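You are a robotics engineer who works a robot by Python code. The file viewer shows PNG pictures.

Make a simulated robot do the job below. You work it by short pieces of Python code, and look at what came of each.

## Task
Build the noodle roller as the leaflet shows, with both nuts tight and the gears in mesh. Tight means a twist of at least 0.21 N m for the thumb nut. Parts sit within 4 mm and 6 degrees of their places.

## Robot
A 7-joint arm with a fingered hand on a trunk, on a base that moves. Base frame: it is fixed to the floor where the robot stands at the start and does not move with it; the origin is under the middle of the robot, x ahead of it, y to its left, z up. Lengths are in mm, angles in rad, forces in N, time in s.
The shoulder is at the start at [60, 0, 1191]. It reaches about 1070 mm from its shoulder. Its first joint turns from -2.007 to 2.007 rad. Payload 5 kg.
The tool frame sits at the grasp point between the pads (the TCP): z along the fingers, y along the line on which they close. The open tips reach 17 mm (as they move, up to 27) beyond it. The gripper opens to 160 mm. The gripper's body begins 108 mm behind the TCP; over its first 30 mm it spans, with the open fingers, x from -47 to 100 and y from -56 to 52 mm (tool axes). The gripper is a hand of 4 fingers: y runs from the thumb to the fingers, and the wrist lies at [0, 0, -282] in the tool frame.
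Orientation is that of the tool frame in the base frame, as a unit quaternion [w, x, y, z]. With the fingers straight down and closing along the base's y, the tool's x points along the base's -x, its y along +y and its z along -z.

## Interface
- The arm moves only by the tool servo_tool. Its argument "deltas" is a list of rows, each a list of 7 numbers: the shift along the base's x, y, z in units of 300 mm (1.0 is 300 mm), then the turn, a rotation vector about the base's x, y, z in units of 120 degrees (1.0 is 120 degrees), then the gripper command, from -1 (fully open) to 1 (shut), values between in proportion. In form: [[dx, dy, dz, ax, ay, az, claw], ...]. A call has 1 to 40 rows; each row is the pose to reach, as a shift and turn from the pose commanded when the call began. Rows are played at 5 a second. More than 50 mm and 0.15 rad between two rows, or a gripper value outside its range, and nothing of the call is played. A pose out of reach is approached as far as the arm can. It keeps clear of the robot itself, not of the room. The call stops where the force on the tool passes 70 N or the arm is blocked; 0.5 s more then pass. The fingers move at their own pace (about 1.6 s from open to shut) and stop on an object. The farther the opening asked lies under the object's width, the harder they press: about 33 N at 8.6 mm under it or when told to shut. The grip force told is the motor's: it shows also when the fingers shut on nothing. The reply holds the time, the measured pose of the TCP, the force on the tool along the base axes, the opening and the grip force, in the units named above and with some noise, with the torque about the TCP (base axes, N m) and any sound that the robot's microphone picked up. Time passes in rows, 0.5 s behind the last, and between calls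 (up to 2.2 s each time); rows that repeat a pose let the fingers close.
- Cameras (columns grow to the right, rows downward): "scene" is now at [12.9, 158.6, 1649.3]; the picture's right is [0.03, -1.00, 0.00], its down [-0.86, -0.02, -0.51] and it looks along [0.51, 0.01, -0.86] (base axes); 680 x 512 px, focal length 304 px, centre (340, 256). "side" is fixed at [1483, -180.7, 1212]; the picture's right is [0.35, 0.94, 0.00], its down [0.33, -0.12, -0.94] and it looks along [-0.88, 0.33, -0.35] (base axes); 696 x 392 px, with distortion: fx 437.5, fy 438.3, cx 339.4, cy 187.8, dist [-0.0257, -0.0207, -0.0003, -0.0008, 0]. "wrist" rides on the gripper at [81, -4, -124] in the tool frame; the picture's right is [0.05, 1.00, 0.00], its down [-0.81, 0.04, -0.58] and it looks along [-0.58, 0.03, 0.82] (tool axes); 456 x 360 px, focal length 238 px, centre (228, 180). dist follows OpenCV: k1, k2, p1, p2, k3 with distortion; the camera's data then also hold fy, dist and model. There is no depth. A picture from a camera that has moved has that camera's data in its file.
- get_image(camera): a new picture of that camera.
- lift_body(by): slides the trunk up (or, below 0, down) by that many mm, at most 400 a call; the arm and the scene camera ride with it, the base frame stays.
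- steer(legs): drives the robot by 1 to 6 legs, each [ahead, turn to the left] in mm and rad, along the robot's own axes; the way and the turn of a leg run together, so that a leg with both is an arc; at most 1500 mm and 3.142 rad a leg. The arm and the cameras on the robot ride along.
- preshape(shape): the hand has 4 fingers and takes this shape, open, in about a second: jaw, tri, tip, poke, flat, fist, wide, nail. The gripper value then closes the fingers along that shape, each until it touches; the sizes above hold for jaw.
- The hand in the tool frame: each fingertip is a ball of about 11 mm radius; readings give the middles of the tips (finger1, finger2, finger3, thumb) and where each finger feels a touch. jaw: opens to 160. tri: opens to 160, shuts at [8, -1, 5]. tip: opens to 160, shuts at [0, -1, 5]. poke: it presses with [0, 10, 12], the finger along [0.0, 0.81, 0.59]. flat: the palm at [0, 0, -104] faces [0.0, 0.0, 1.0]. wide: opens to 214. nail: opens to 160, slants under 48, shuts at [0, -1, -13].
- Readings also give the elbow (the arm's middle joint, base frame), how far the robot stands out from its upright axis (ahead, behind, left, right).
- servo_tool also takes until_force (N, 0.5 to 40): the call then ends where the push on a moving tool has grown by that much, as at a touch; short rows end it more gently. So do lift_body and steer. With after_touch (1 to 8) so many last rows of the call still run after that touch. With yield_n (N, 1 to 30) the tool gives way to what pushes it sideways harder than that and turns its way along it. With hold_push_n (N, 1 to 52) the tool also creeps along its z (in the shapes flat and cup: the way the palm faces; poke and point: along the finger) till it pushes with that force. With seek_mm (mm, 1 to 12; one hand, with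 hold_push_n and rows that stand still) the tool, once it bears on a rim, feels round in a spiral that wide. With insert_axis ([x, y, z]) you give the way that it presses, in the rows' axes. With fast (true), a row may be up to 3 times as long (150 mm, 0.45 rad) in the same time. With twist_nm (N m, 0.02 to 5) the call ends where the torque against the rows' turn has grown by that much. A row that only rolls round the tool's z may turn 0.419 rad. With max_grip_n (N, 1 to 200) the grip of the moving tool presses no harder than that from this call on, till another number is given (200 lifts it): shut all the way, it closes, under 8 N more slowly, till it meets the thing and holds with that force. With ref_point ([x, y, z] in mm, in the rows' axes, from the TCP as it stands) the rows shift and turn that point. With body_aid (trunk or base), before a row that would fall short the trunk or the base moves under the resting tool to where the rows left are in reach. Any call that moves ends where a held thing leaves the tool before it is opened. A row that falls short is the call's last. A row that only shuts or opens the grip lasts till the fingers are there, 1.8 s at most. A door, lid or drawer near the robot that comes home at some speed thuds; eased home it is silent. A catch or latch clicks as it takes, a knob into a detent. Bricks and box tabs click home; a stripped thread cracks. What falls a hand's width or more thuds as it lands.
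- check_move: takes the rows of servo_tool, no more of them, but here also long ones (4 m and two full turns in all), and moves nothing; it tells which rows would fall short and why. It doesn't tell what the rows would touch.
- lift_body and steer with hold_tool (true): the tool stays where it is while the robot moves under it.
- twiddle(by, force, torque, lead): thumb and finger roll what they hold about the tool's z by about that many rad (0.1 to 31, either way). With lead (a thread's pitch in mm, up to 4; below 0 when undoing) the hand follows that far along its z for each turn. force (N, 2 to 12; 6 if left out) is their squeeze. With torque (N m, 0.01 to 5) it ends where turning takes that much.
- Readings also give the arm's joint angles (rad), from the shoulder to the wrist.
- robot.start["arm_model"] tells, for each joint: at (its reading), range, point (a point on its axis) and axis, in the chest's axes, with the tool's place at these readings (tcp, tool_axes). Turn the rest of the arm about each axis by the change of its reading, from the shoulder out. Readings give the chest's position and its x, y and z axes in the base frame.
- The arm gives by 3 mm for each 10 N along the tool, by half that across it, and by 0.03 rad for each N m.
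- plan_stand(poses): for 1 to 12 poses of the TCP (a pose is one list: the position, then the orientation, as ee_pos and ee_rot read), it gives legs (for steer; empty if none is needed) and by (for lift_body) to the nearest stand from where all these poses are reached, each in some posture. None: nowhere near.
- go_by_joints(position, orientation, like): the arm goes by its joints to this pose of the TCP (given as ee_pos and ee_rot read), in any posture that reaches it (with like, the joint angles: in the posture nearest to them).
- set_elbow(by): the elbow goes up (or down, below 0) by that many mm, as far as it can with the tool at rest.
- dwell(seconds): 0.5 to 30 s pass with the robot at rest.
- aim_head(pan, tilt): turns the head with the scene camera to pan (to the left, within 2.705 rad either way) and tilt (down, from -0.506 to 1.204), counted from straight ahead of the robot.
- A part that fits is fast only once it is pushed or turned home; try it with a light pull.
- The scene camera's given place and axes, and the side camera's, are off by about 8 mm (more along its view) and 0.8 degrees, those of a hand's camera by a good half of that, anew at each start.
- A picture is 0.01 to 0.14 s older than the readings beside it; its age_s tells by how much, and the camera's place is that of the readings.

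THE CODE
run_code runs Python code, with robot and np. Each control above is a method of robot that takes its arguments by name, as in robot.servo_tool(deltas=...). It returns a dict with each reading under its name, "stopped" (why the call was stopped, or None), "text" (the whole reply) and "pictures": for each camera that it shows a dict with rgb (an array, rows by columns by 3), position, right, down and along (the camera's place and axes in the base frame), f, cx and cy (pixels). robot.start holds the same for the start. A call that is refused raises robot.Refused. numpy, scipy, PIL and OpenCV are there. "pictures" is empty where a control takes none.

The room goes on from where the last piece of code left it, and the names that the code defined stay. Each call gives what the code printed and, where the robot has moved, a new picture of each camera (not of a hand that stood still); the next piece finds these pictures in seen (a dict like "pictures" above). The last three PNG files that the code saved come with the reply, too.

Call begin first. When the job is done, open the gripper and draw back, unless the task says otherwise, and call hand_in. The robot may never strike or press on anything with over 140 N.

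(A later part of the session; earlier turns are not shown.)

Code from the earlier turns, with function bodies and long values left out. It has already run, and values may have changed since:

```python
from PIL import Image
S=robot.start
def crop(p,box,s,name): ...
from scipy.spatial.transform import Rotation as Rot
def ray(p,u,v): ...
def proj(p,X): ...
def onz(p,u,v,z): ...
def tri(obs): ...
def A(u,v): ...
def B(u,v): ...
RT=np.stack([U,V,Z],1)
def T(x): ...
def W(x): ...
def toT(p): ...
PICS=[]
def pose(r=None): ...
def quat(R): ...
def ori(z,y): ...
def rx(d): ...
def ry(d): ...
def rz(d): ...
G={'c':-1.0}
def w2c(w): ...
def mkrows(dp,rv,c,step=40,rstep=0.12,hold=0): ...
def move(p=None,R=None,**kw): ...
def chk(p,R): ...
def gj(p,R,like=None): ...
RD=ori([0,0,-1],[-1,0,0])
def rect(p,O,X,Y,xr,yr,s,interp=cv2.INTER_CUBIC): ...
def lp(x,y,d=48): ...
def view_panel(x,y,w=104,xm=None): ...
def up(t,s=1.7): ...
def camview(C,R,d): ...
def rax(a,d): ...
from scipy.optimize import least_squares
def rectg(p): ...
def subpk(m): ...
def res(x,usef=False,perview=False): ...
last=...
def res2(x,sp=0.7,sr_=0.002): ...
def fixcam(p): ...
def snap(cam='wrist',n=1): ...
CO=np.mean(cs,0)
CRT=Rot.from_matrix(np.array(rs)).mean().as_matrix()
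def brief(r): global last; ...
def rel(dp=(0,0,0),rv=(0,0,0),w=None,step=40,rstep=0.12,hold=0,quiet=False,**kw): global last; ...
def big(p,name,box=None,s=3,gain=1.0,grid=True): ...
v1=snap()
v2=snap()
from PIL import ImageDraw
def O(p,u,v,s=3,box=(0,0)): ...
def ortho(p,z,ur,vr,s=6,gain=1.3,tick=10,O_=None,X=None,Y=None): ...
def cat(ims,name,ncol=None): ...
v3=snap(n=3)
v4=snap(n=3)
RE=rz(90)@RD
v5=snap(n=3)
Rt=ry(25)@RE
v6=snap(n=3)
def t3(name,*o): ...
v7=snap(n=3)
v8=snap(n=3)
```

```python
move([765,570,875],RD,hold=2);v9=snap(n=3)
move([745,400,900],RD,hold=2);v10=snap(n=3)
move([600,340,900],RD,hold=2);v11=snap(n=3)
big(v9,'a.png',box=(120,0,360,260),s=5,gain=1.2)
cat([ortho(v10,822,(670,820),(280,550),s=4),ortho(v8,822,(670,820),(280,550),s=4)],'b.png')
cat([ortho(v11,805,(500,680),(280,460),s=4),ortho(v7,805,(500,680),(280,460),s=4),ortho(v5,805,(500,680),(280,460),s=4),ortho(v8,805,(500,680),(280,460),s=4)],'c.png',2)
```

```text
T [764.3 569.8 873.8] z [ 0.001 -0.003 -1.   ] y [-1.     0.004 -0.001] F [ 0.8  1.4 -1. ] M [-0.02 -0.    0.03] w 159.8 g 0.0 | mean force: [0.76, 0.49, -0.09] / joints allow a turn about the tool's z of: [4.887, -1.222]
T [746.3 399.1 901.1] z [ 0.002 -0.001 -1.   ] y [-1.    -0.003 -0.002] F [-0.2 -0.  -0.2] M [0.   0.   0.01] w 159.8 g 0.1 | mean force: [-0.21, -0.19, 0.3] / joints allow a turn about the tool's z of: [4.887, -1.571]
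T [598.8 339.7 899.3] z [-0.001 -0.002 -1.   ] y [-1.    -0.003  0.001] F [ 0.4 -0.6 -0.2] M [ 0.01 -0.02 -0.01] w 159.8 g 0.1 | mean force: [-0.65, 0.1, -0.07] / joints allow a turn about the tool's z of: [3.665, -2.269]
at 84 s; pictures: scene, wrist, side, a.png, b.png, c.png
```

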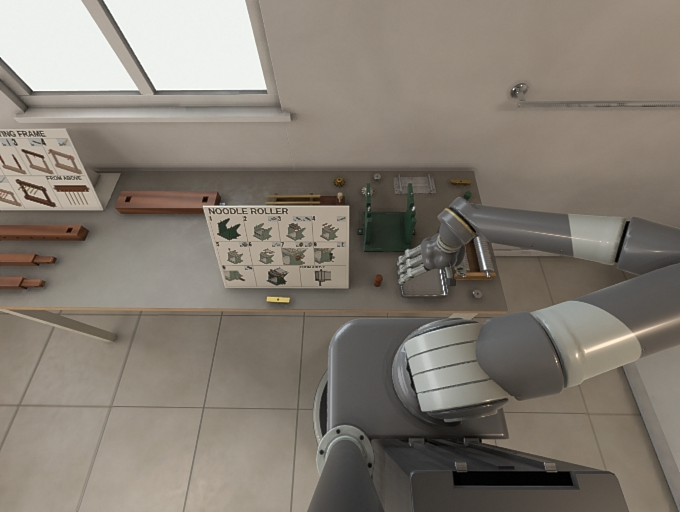

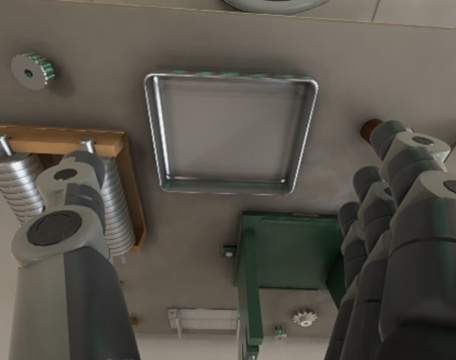

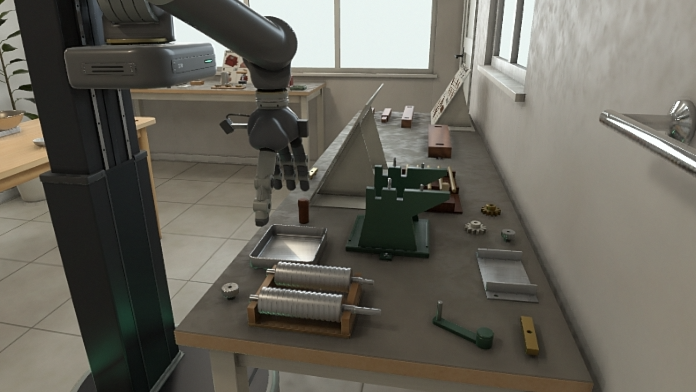

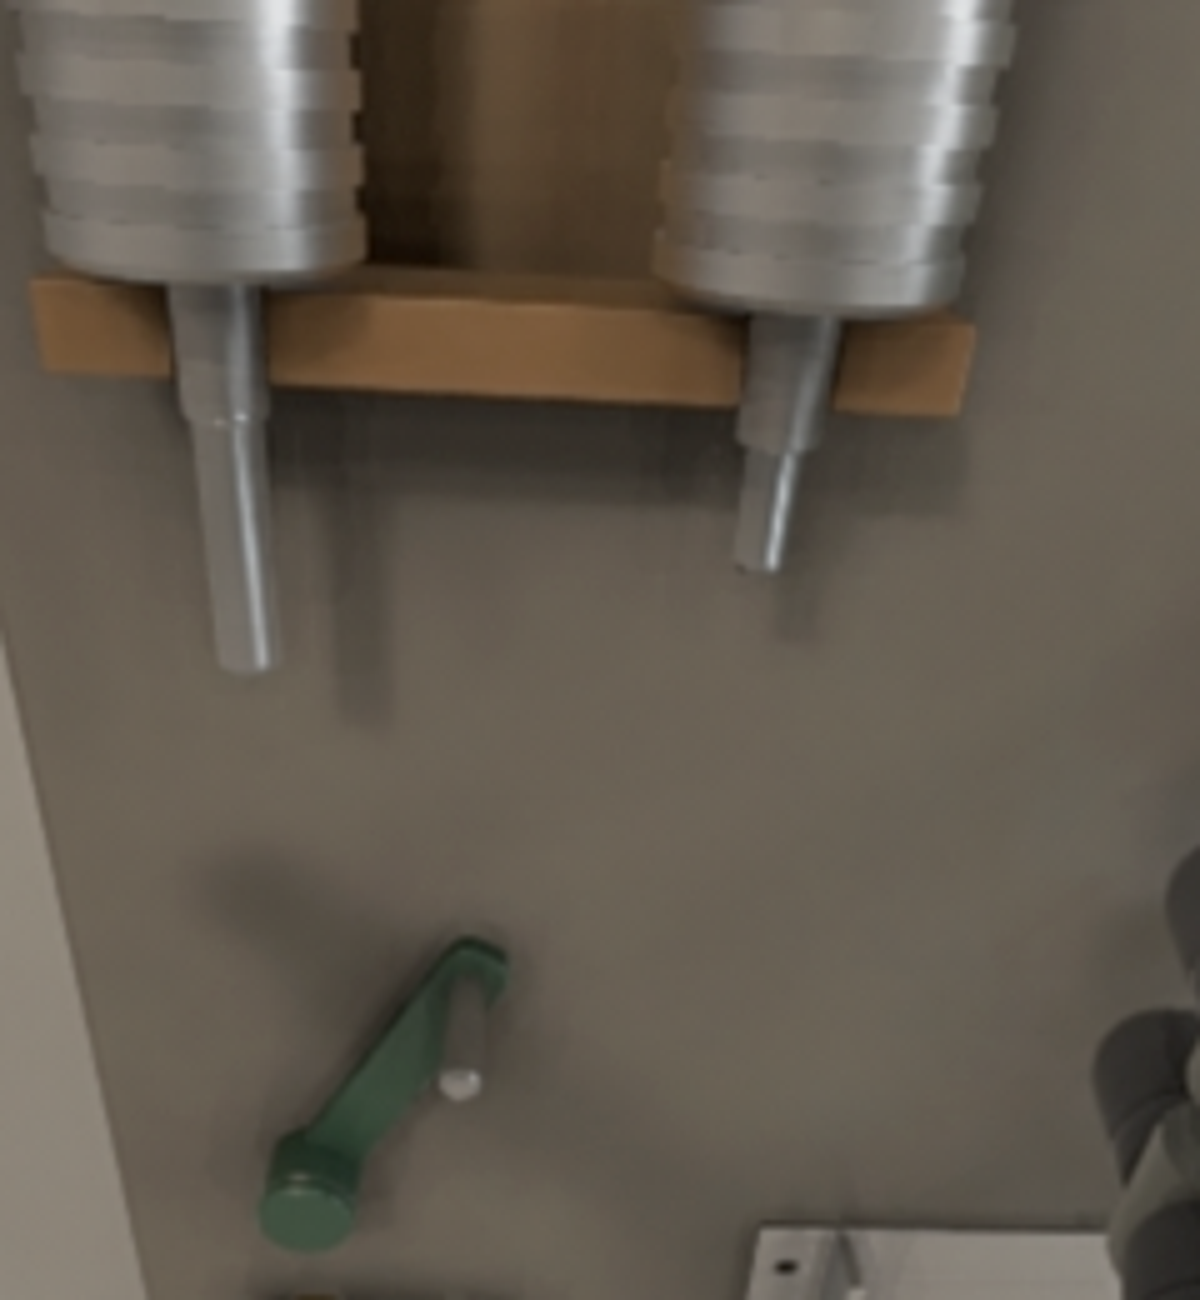

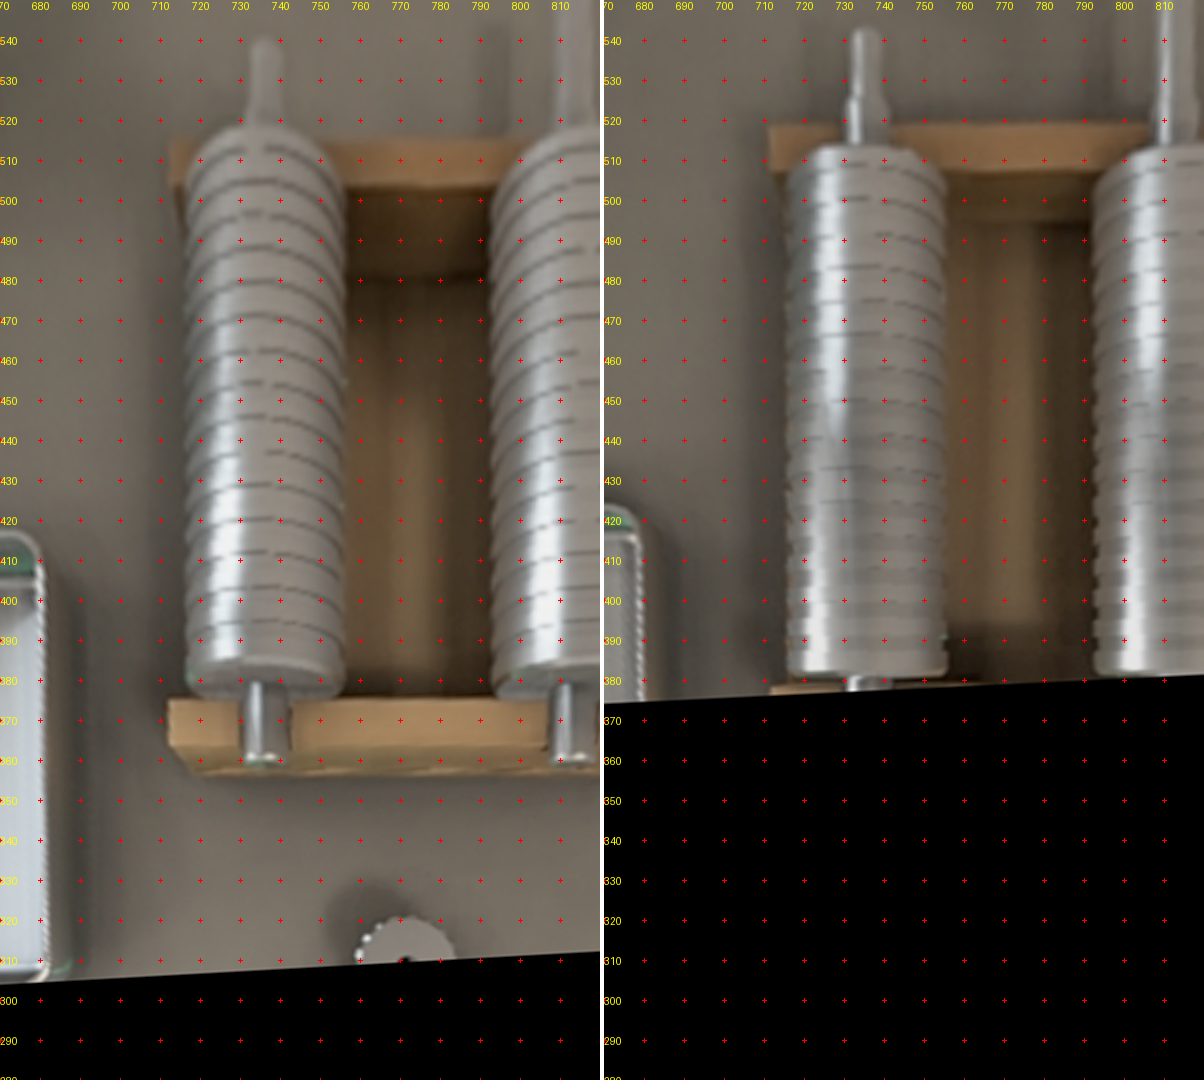

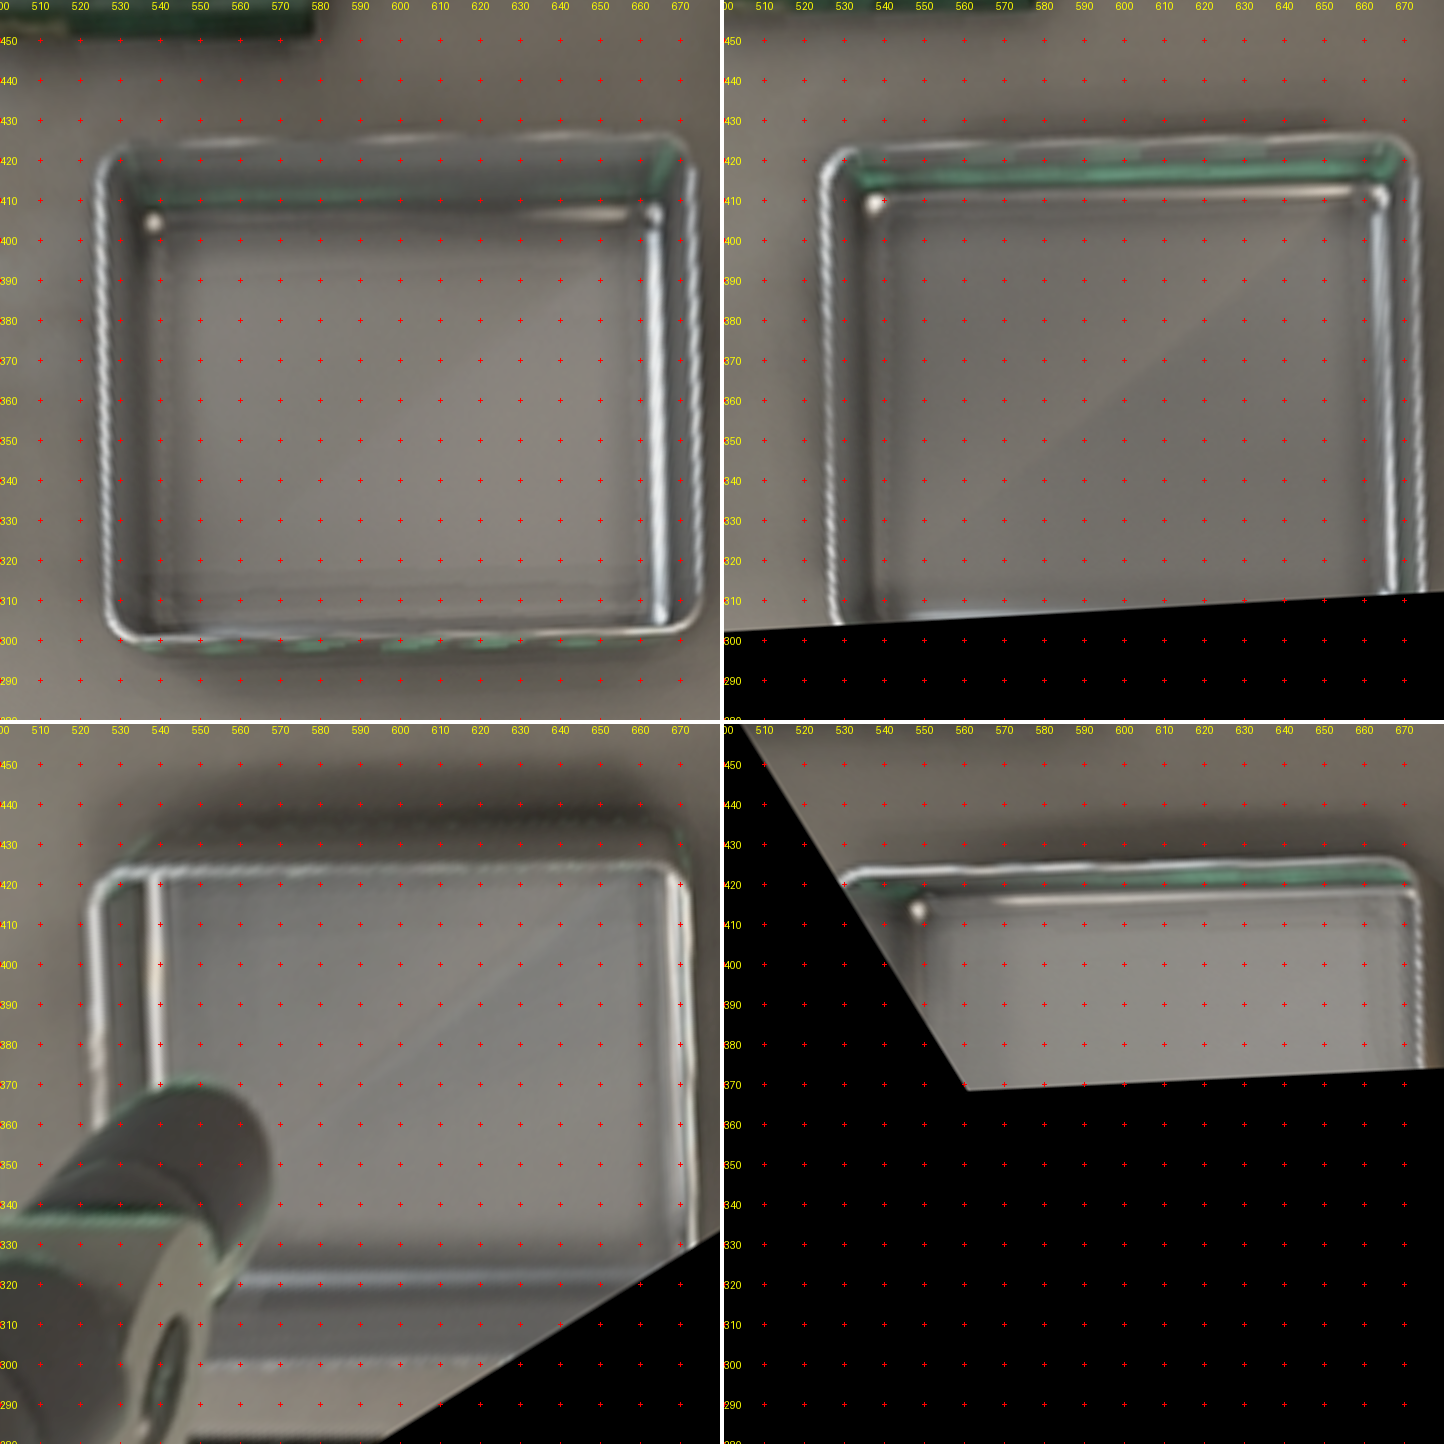

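```python
cat([ortho(v4,792,(400,580),(460,650),s=4,gain=1.8),ortho(v2,792,(400,580),(460,650),s=4,gain=1.8),ortho(v5,792,(400,580),(460,650),s=4,gain=1.8)],'a.png')
cat([ortho(v3,917.5,(545,585),(500,630),s=8,gain=1.8),ortho(v5,917.5,(545,585),(500,630),s=8,gain=1.8),ortho(v3,917.5,(400,440),(500,630),s=8,gain=1.8),ortho(v5,917.5,(400,440),(500,630),s=8,gain=1.8)],'b.png')
def sidev(p,u,vr,zr,**kw): return ortho(p,0,vr,zr,O_=[u,0,0],X=[0,1,0],Y=[0,0,1],**kw)
cat([sidev(v6,570,(500,630),(880,945),s=9,gain=1.8),sidev(v6,424,(500,630),(880,945),s=9,gain=1.8)],'c.png',1)
```

```text
at 84 s; pictures: b.png, c.png
```

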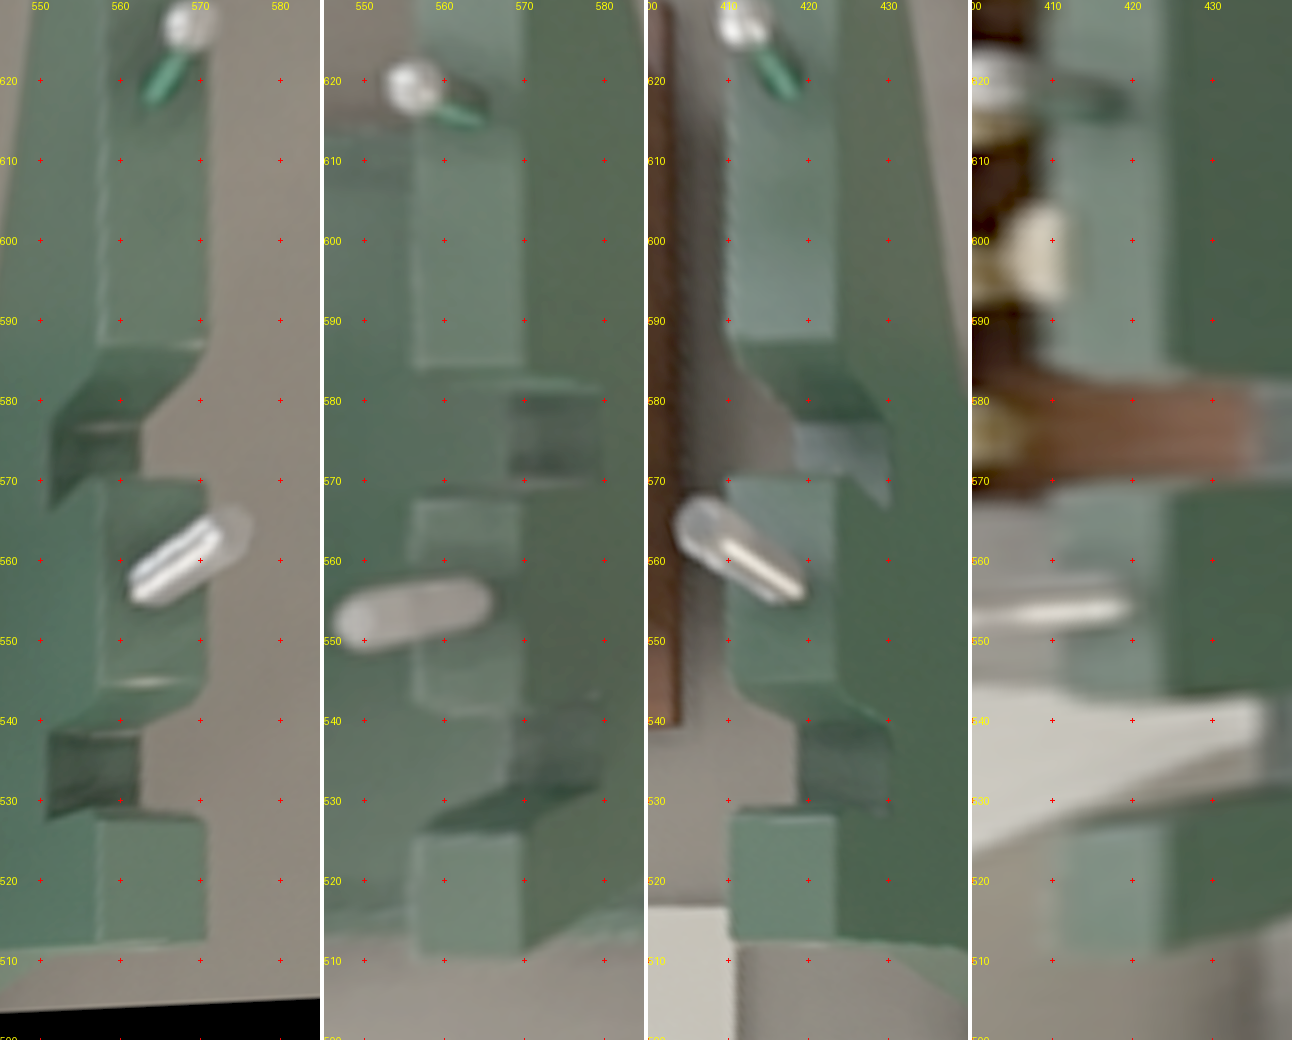

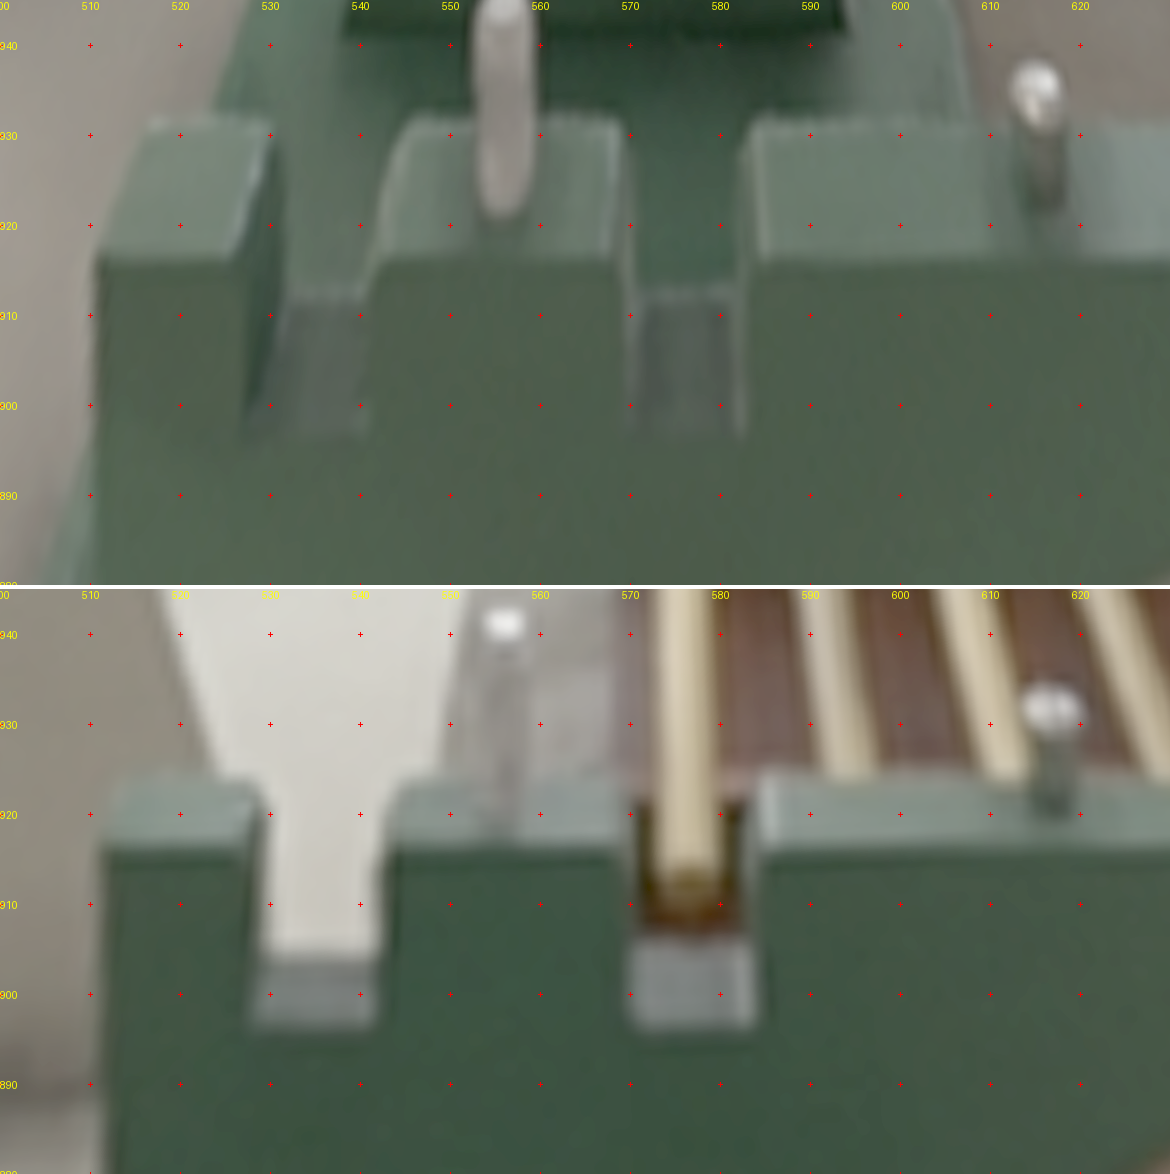

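View /workdir/runs/start0/a.png

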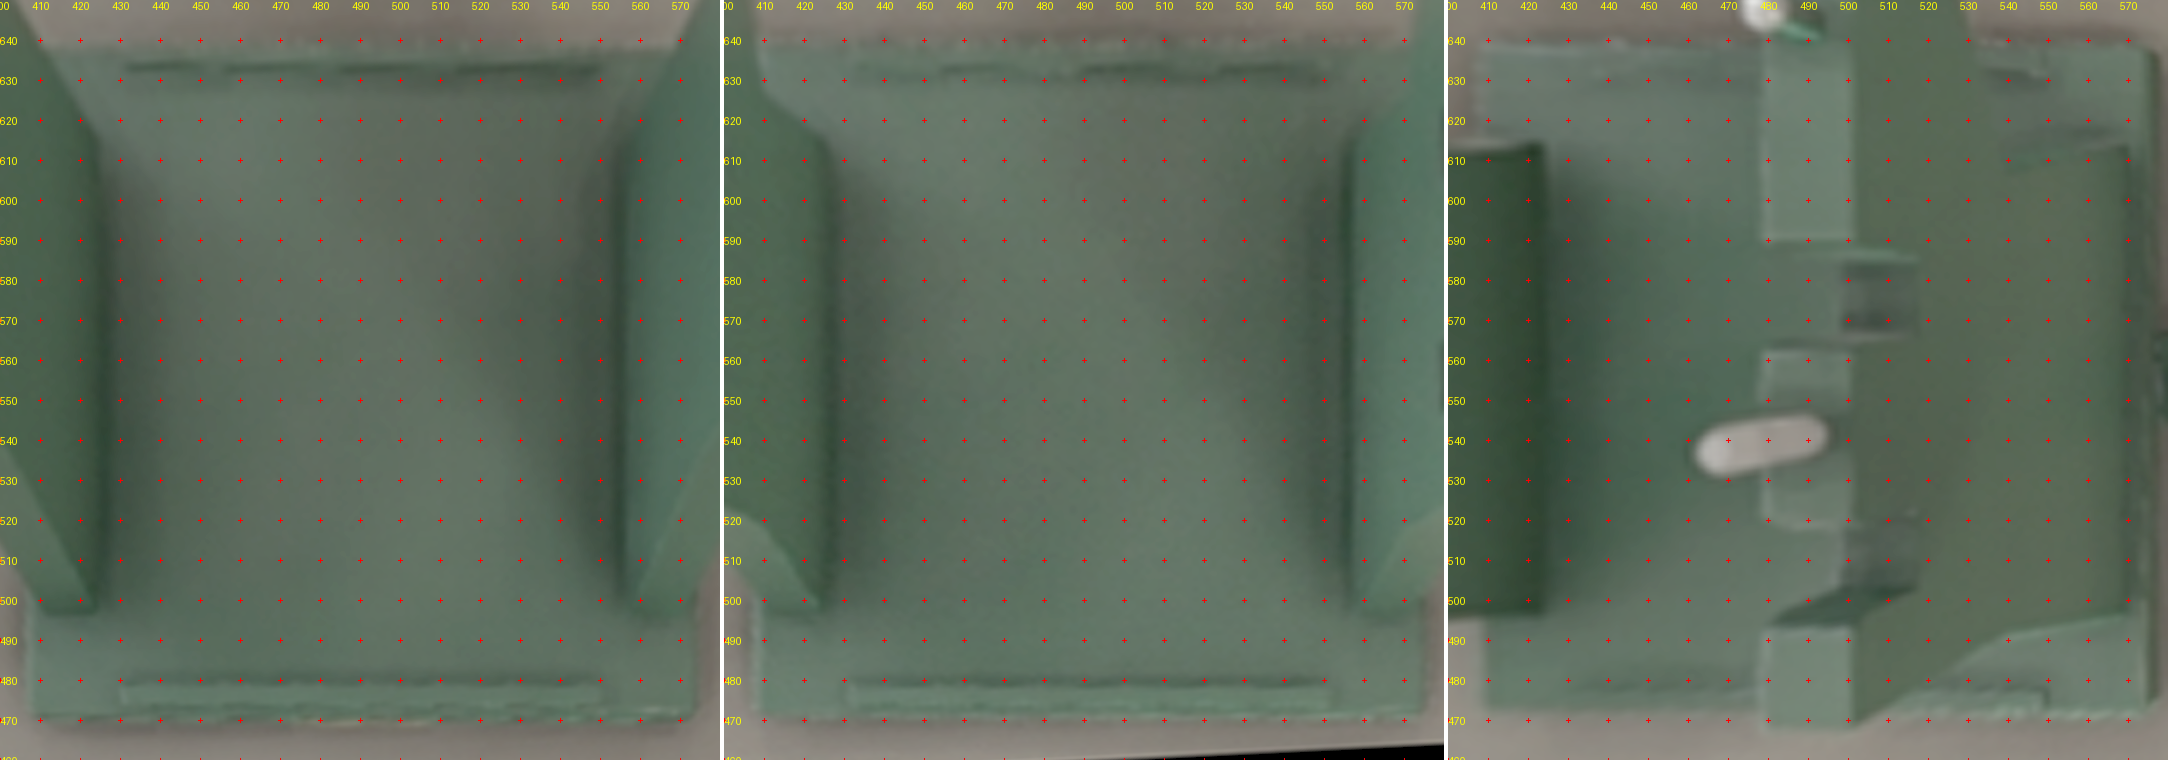

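```python
AM=S['arm_model'];JA=np.array(AM['at']);JP=np.array(AM['point']);JX=np.array(AM['axis']);JX/=np.linalg.norm(JX,axis=1)[:,None];JR=np.array(AM['range'])
def chest(r=None):
    r=r or last
    return T(r['chest position']),RT.T@np.array(r['chest axes']).T
def fk(q,ch=None,full=False):
    c,Rc=ch or chest()
    R=np.eye(3);t=np.zeros(3);pts=[]
    for i in range(7):
        pts.append(R@JP[i]+t)
        Ri=Rot.from_rotvec(JX[i]*(q[i]-JA[i])).as_matrix()
        t=t+R@(JP[i]-Ri@JP[i]);R=R@Ri
    p=c+Rc@(R@np.array(AM['tcp'])+t);Rt=Rc@R@np.array(AM['tool_axes']).T
    if full:return p,Rt,np.array(pts)@Rc.T+c
    return p,Rt
def ik(p,R,q0,ch=None,w=3.):
    ch=ch or chest();q0=np.clip(np.array(q0,float),JR[:,0]+.03,JR[:,1]-.03)
    def f(q):
        a,B_=fk(q,ch);return np.r_[a-p,300*Rot.from_matrix(B_@R.T).as_rotvec(),w*(q-q0)*.1]
    s=least_squares(f,q0,bounds=(JR[:,0]+.02,JR[:,1]-.02),max_nfev=60)
    return s.x,np.linalg.norm(s.fun[:6])
print(fk(last['joint angles']),pose())
RW=rz(-90)@RD  # y=+v, camera on -u
Rtray=rz(1.2)@RD
TC=np.array([599.7,363.3,0])
r=robot.set_elbow(by=150);brief(r);print(r['joint angles'])
move([598.7,363.3,850],Rtray,hold=2);a1=snap();
move([598.7,363.3,825],Rtray,hold=2);a2=snap();big(a2,'a.png');print(last['fingertips'])
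```

```text
(array([598.769, 339.347, 899.948]), array([[ 0.005, -1.   , -0.002],
       [-1.   , -0.005,  0.002],
       [-0.002,  0.002, -1.   ]])) (array([598.787, 339.723, 899.3  ]), array([[ 0.003, -1.   , -0.001],
       [-1.   , -0.003, -0.002],
       [ 0.002,  0.001, -1.   ]]))
T [598.2 339.7 899.3] z [-0.001 -0.002 -1.   ] y [-1.    -0.003  0.001] F [0.4 0.3 0.4] M [ 0.02  0.02 -0.03] w 159.8 g 0.0 | 
[1.028, 0.852, 0.723, 2.4, -1.665, 0.602, -0.717]
T [598.8 365.6 848.9] z [ 0.005  0.004 -1.   ] y [-1.    -0.019 -0.005] F [-0.9 -0.1  0.1] M [ 0.   -0.02 -0.02] w 159.8 g 0.0 | mean force: [0.52, 0.57, -0.94] / joints allow a turn about the tool's z of: [4.363, -2.443]
T [598.8 362.4 824.6] z [-0.004  0.005 -1.   ] y [-1.    -0.022  0.004] F [-0.1 -0.8  0.3] M [ 0.01 -0.04  0.  ] w 159.8 g 0.0 | mean force: [0.18, -0.62, -0.62] / joints allow a turn about the tool's z of: [4.363, -3.84]
[[30.2, 90.1, 5.9], [-0.5, 89.6, 6.3], [-30.4, 90.7, 5.7], [0.3, -92.3, 3.6]]
at 88 s; pictures: scene, wrist, side, a.png
```

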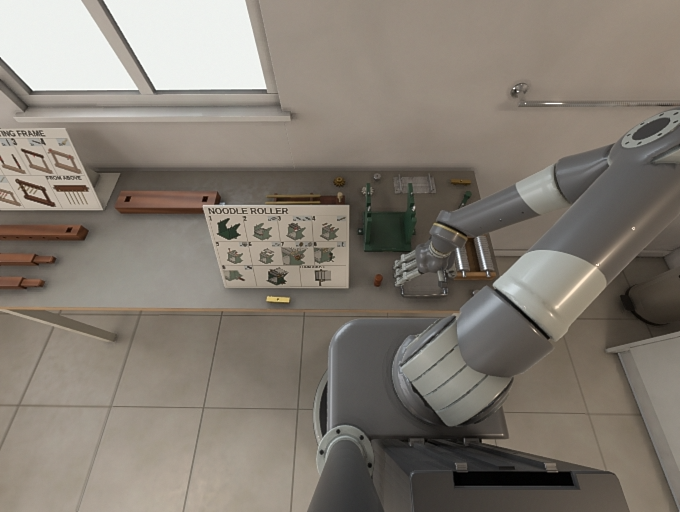

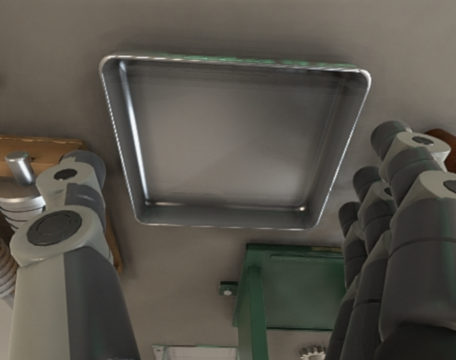

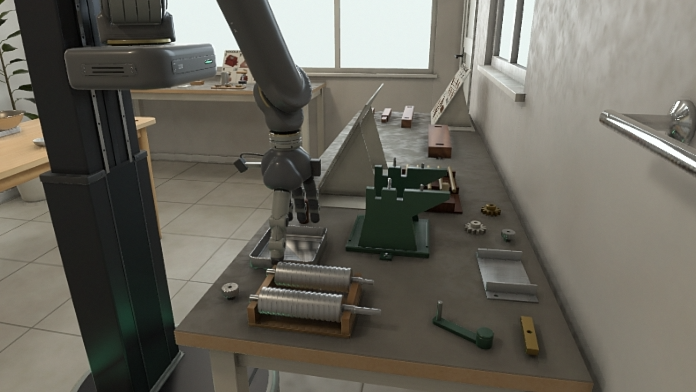

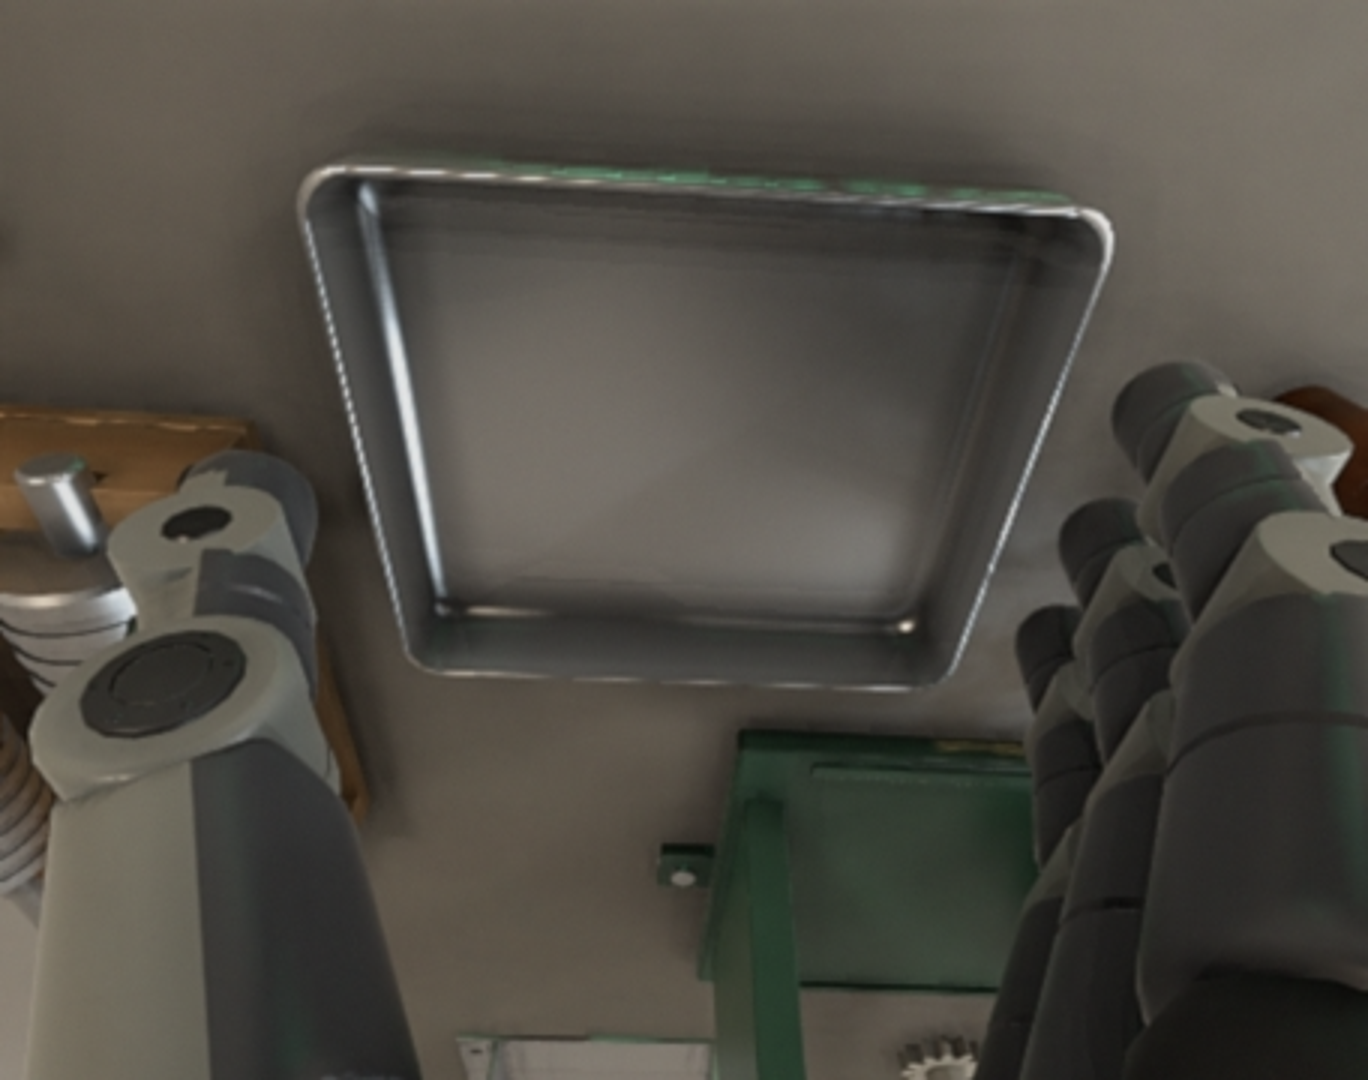

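```python
EST={'p':pose()[0],'R':pose()[1],'n':1}
def reset_est():
    EST['p'],EST['R']=pose();EST['n']=1
def upd_est(dp,rv,r,exact):
    pm,Rm=pose(r)
    pp=EST['p']+dp;Rp=Rot.from_rotvec(rv).as_matrix()@EST['R']
    er=Rot.from_matrix(Rm@Rp.T).as_rotvec()
    if not exact or np.linalg.norm(pm-pp)>4 or np.linalg.norm(er)>0.02:
        EST['p'],EST['R'],EST['n']=pm,Rm,1;return
    EST['n']=min(EST['n']+1,5);k=1/EST['n']
    EST['p']=pp+k*(pm-pp);EST['R']=Rot.from_rotvec(k*er).as_matrix()@Rp
def play(rows_T,quiet=False,**kw):
    # rows_T: list of (dp,rv,c) in table axes
    global last
    rows=[[float(x) for x in list(W(dp)/300)+list(W(rv)/np.radians(120))+[c]] for dp,rv,c in rows_T]
    assert len(rows)<=40,len(rows)
    for k in('insert_axis','ref_point'):
        if k in kw: kw[k]=[float(x) for x in W(kw[k])]
    r=robot.servo_tool(deltas=rows,**kw);last=r;G['c']=rows_T[-1][2]
    exact=(r['stopped'] is None) and 'reach' not in r['text'] and not any(k in kw for k in('hold_push_n','yield_n','ref_point'))
    upd_est(np.array(rows_T[-1][0],float),np.array(rows_T[-1][1],float),r,exact)
    if not quiet or r['stopped'] or 'reach' in r['text']: brief(r)
    return r
def rel(dp=(0,0,0),rv=(0,0,0),w=None,step=40,rstep=0.12,hold=0,**kw):
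    c=G['c'] if w is None else w2c(w)
    dp=np.array(dp,float);rv=np.array(rv,float)
    n=int(max(1,np.ceil(np.linalg.norm(dp)/step),np.ceil(np.linalg.norm(rv)/rstep)))
    rows=[(dp*k/n,rv*k/n,c) for k in range(1,n+1)];rows+=[rows[-1]]*hold
    return play(rows,**kw)
def move(p=None,R=None,**kw):
    p0,R0=EST['p'],EST['R']
    dp=np.zeros(3) if p is None else np.array(p,float)-p0
    rv=np.zeros(3) if R is None else Rot.from_matrix(R@R0.T).as_rotvec()
    return rel(dp,rv,**kw)
def ctl(name,keep=False,**kw):
    r=getattr(robot,name)(**kw);brief(r)
    if not keep: reset_est()
    return r
def snap(cam='wrist',n=1):
    rs=[robot.get_image(camera=cam)['pictures'][cam] for i in range(n)]
    p=toT(rs[-1]);p['cam']=cam
    if n>1:p['rgb']=np.mean([q['rgb'] for q in rs],0).round().astype(np.uint8)
    p['ee']=pose(last);p['est']=(EST['p'].copy(),EST['R'].copy())
    if cam=='wrist':
        fixcam(p);p['raw']={k:p[k] for k in('position','right','down','along')}
        setcam(p,*p['est'])
    p['id']=len(PICS);p['tips']=last['fingertips'];PICS.append(p);return p
def setcam(p,e,R):
    p['position']=e+R@CO;p['right'],p['down'],p['along']=(R@CRT).T;return p
def toolcam(p): return setcam(dict(p),np.zeros(3),np.eye(3))
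def tips(): print('tips',last['fingertips'],{k:v for k,v in last.items() if 'touch' in k or 'feel' in k})
# check CO consistency
e,R=a2['ee'];print(R.T@(a2['position']-e),CO)
move([598.7,363.3,803],Rtray,step=8,until_force=4)
r=rel(w=0,hold=4,max_grip_n=12);tips();print(r['text'])
```

```text
[  82.759   -6.575 -119.157] [  83.975   -7.072 -118.321]
T [598.6 364.2 805.1] z [-0.005 -0.004 -1.   ] y [-1.    -0.019  0.005] F [ 0.   0.4 -0.2] M [ 0.02 -0.02  0.01] w 159.8 g 0.1 | joints allow a turn about the tool's z of: [4.363, -3.84]
T [598.4 364.2 805.4] z [-0.005 -0.004 -1.   ] y [-1.    -0.019  0.005] F [-0.   0.4  0.4] M [ 0.02  0.01 -0.01] w 147.4 g 12.0 | mean force: [0.28, -0.02, 0.22] / touch: [[30.4, 73.7, 3.4], [0.3, 74.5, 4.2], [-30.3, 73.6, 4.1], [-0.7, -75.6, -1.2]] / joints allow a turn about the tool's z of: [4.363, -3.84]
tips [[30.6, 82.7, 6.9], [0.1, 82.7, 7.5], [-29.5, 82.8, 7.1], [-0.1, -86.0, 5.3]] {'touch': [[30.4, 73.7, 3.4], [0.3, 74.5, 4.2], [-30.3, 73.6, 4.1], [-0.7, -75.6, -1.2]]}
clock: 90.6
ee_pos: [700.5, 2.8, 805.4]
ee_rot: [-0.003, -0.5, 0.866, 0.001]
ft_force: [0.2, 0.4, 0.4]
mean force: [0.28, -0.02, 0.22]
torque: [0.02, 0.0, -0.01]
grip_width: 147.4
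gripper_force: 12.0
shape: jaw
fingertips: [[30.6, 82.7, 6.9], [0.1, 82.7, 7.5], [-29.5, 82.8, 7.1], [-0.1, -86.0, 5.3]]
touch: [[30.4, 73.7, 3.4], [0.3, 74.5, 4.2], [-30.3, 73.6, 4.1], [-0.7, -75.6, -1.2]]
joint angles: [0.899, 1.108, 0.572, 2.224, -1.92, 0.597, -0.552]
elbow: [789.6, -168.3, 1431.2]
joints allow a turn about the tool's z of: [4.363, -3.84]
trunk travel left (down, up): [-897.0, 93.0]
robot x, y, heading: [403.5, -292.1, 1.039]
stands out: [473.0, 302.0, 345.0, 357.0]
chest position: [402.9, -293.3, 1289.1]
chest axes: [[0.5063, 0.8624, -0.0001], [-0.8624, 0.5063, 0.0], [0.0, 0.0001, 1.0]]
head pan, tilt: [0.0, 1.101]
at 91 s; pictures: scene, wrist, side
```

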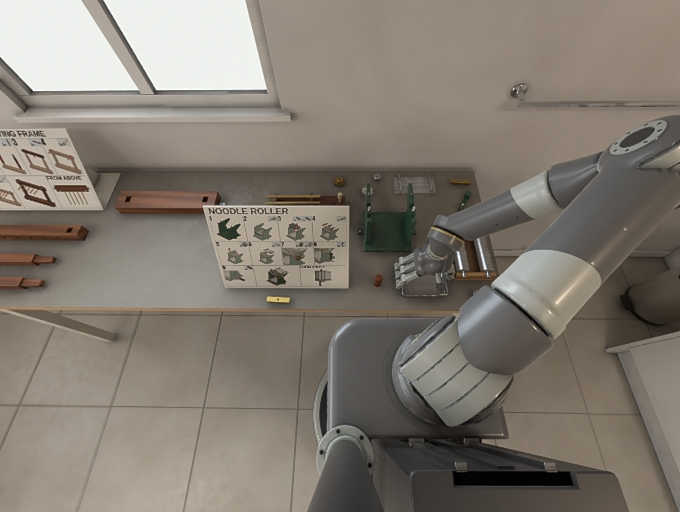

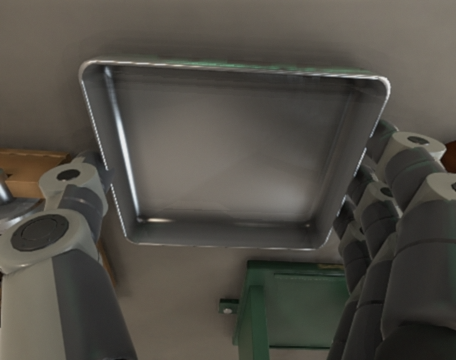

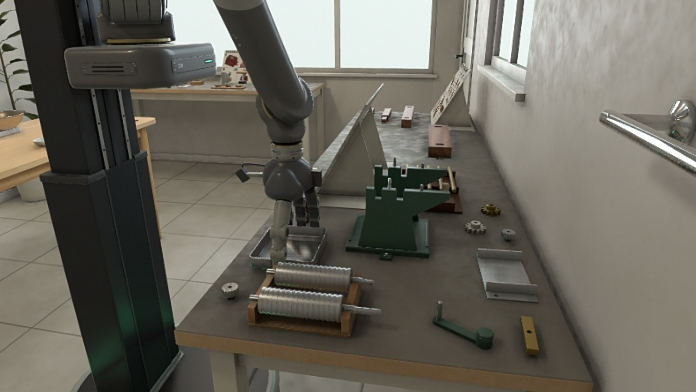

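```python
def tortho(p,zt,xr,yr,s=4,**kw):  # plane in tool frame at depth zt; image x = tool y, image up = tool x
    return ortho(toolcam(p),0,yr,xr,s=s,O_=[0,0,zt],X=[0,1,0],Y=[1,0,0],**kw)
b0=snap()
rel([0,0,20],step=8,hold=3);b1=snap();tips()
move([590,360,890],step=20)
move([560,370,890],RW,rstep=0.1,hold=3);b2=snap();tips();print(last['joint angles'])
cat([tortho(b0,0,(-75,75),(-90,90)),tortho(b2,0,(-75,75),(-90,90))],'a.png')
```

```text
T [600.4 364.3 824.8] z [-0.    -0.004 -1.   ] y [-1.    -0.022  0.   ] F [ 1.  -0.1  1.1] M [-0.02 -0.12  0.  ] w 133.5 g 11.7 | mean force: [0.12, -0.36, -0.36] / touch: [-, -, -, [0.5, -70.4, 19.2]] / joints allow a turn about the tool's z of: [4.363, -3.84] / stopped in row 6: the held thing left the tool; the commanded pose is now the measured one
tips [[30.1, 72.5, 8.1], [0.1, 72.6, 8.0], [-30.1, 72.6, 8.4], [0.2, -70.1, 8.6]] {'touch': [None, None, None, [0.5, -70.4, 19.2]]}
T [588.6 358.9 889.8] z [-0.002 -0.004 -1.   ] y [-1.    -0.022  0.002] F [-0.   1.6  1.5] M [0.   0.01 0.02] w 100.7 g 0.0 | joints allow a turn about the tool's z of: [3.84, -2.269]
T [560.6 369.5 890.1] z [ 0.001  0.002 -1.   ] y [-0.     1.     0.002] F [ 0.7 -0.3 -0.1] M [ 0.02 -0.01 -0.01] w 0.2 g 12.1 | mean force: [-0.1, -0.2, -0.01] / joints allow a turn about the tool's z of: [2.793, -3.84]
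tips [[30.3, 1.2, 4.8], [-0.1, 8.5, 7.1], [-30.4, 2.0, 4.0], [-0.2, -9.1, 2.5]] {}
[0.967, 0.96, 0.799, 2.339, -1.735, 0.73, 0.929]
at 98 s; pictures: scene, wrist, side, a.png
```

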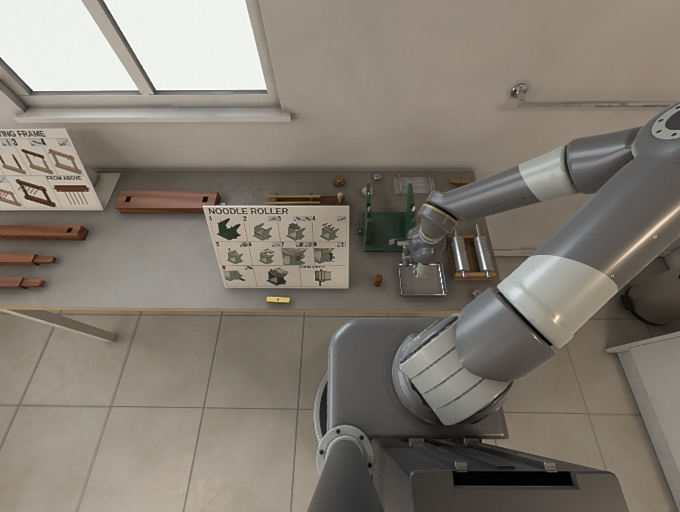

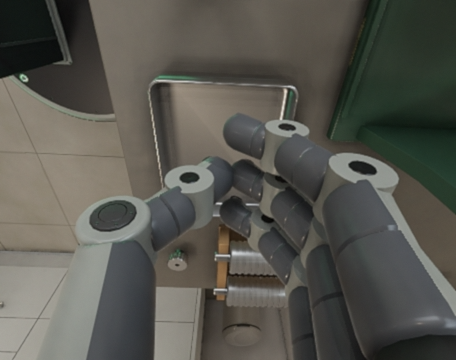

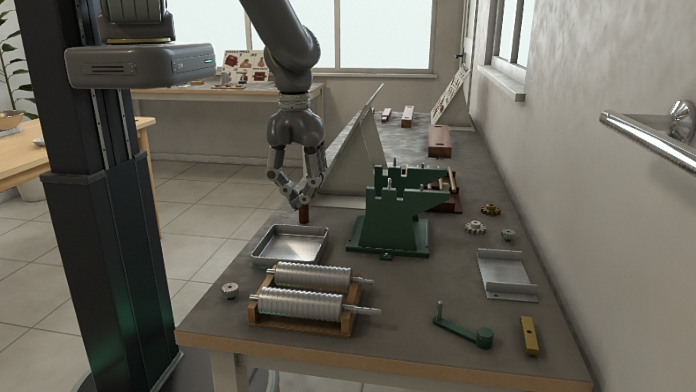

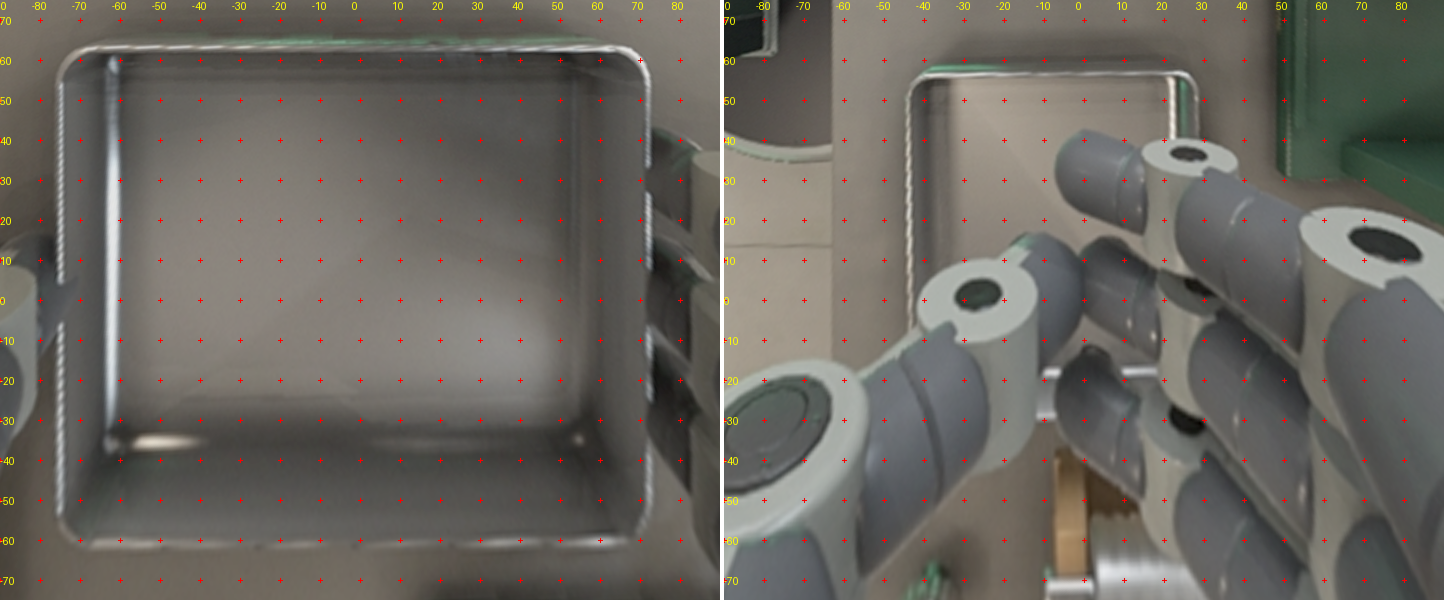

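```python
big(b1,'b.png',s=2)
move([780,440,950],RW,w=150,hold=8,max_grip_n=200)
ims=[]
def sidecrop(X,hw=70,s=4,gain=1.4,p=None):
    p=p or snap('side');u,v=proj(p,X)[0];return big(p,None,(int(u-hw),int(v-hw),int(u+hw),int(v+hw)),s,gain)
def prof():
    tips();ims.append(sidecrop(EST['p']+[0,0,50],hw=90,s=2.5))
prof()
rel(w=126,hold=3,quiet=True);prof()
rel(w=40,hold=8,quiet=True);prof()
rel(w=20,hold=3,quiet=True);prof()
ctl('preshape',keep=True,shape='wide');G['c']=-1;prof()
play([(np.zeros(3),np.zeros(3),1-150/107)]*5);prof()
ctl('preshape',keep=True,shape='tip');G['c']=-1
rel(w=22,hold=8,quiet=True);prof()
ctl('preshape',keep=True,shape='nail');G['c']=-1
rel(w=22,hold=8,quiet=True);prof()
cat(ims,'a.png',4)
```

```text
T [780.9 439.3 949.6] z [ 0.001  0.004 -1.   ] y [-0.     1.     0.004] F [0.1 0.5 1. ] M [-0.01 -0.05  0.  ] w 149.2 g 0.0 | mean force: [0.2, -0.03, -0.11] / joints allow a turn about the tool's z of: [5.061, -2.967]
tips [[29.8, 85.4, 5.8], [-0.5, 84.5, 7.2], [-30.3, 85.7, 6.9], [0.5, -86.8, 3.8]] {}
tips [[30.6, 73.5, 7.4], [-0.7, 73.2, 5.8], [-29.8, 73.4, 6.4], [-0.3, -74.8, 5.0]] {}
tips [[30.3, 30.3, 7.2], [0.4, 31.1, 5.9], [-29.6, 30.0, 7.1], [-0.4, -32.2, 2.7]] {}
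tips [[30.2, 20.3, 5.8], [0.5, 20.1, 6.0], [-29.8, 20.0, 6.0], [-0.1, -22.9, 3.9]] {}
T [780.9 439.4 949.7] z [-0.001  0.004 -1.   ] y [-0.     1.     0.004] F [-0.3  0.5 -0.3] M [0.01 0.01 0.01] w 177.1 g 0.0 | 
tips [[29.8, 114.0, -8.7], [0.1, 115.7, -9.4], [-30.0, 115.1, -9.5], [-0.6, -113.9, -11.8]] {}
T [780.9 439.4 949.6] z [-0.001  0.004 -1.   ] y [-0.     1.     0.004] F [0.8 1.  0.8] M [-0.02 -0.01 -0.02] w 148.7 g 0.0 | mean force: [0.05, 0.03, -0.02] / joints allow a turn about the tool's z of: [5.061, -2.967]
tips [[30.4, 85.5, 5.5], [-0.3, 84.9, 6.4], [-30.0, 85.0, 6.5], [0.2, -87.1, 5.5]] {}
T [780.9 439.3 949.6] z [-0.001  0.004 -1.   ] y [-0.     1.     0.004] F [-0.3 -0.4  0.1] M [0.01 0.03 0.02] w 159.5 g 0.1 | 
tips [[29.7, 125.2, -14.4], [0.2, 20.9, 6.3], [-29.8, 124.7, -15.3], [-0.5, -23.5, 3.5]] {}
T [780.9 439.4 949.6] z [-0.001  0.004 -1.   ] y [-0.     1.     0.004] F [0.  0.1 0.1] M [0.02 0.01 0.02] w 159.5 g 0.0 | 
tips [[29.7, 125.2, -14.4], [0.5, 21.1, -12.3], [-29.9, 124.1, -14.6], [0.2, -24.0, -13.7]] {}
at 122 s; pictures: scene, wrist, side, b.png, a.png
```

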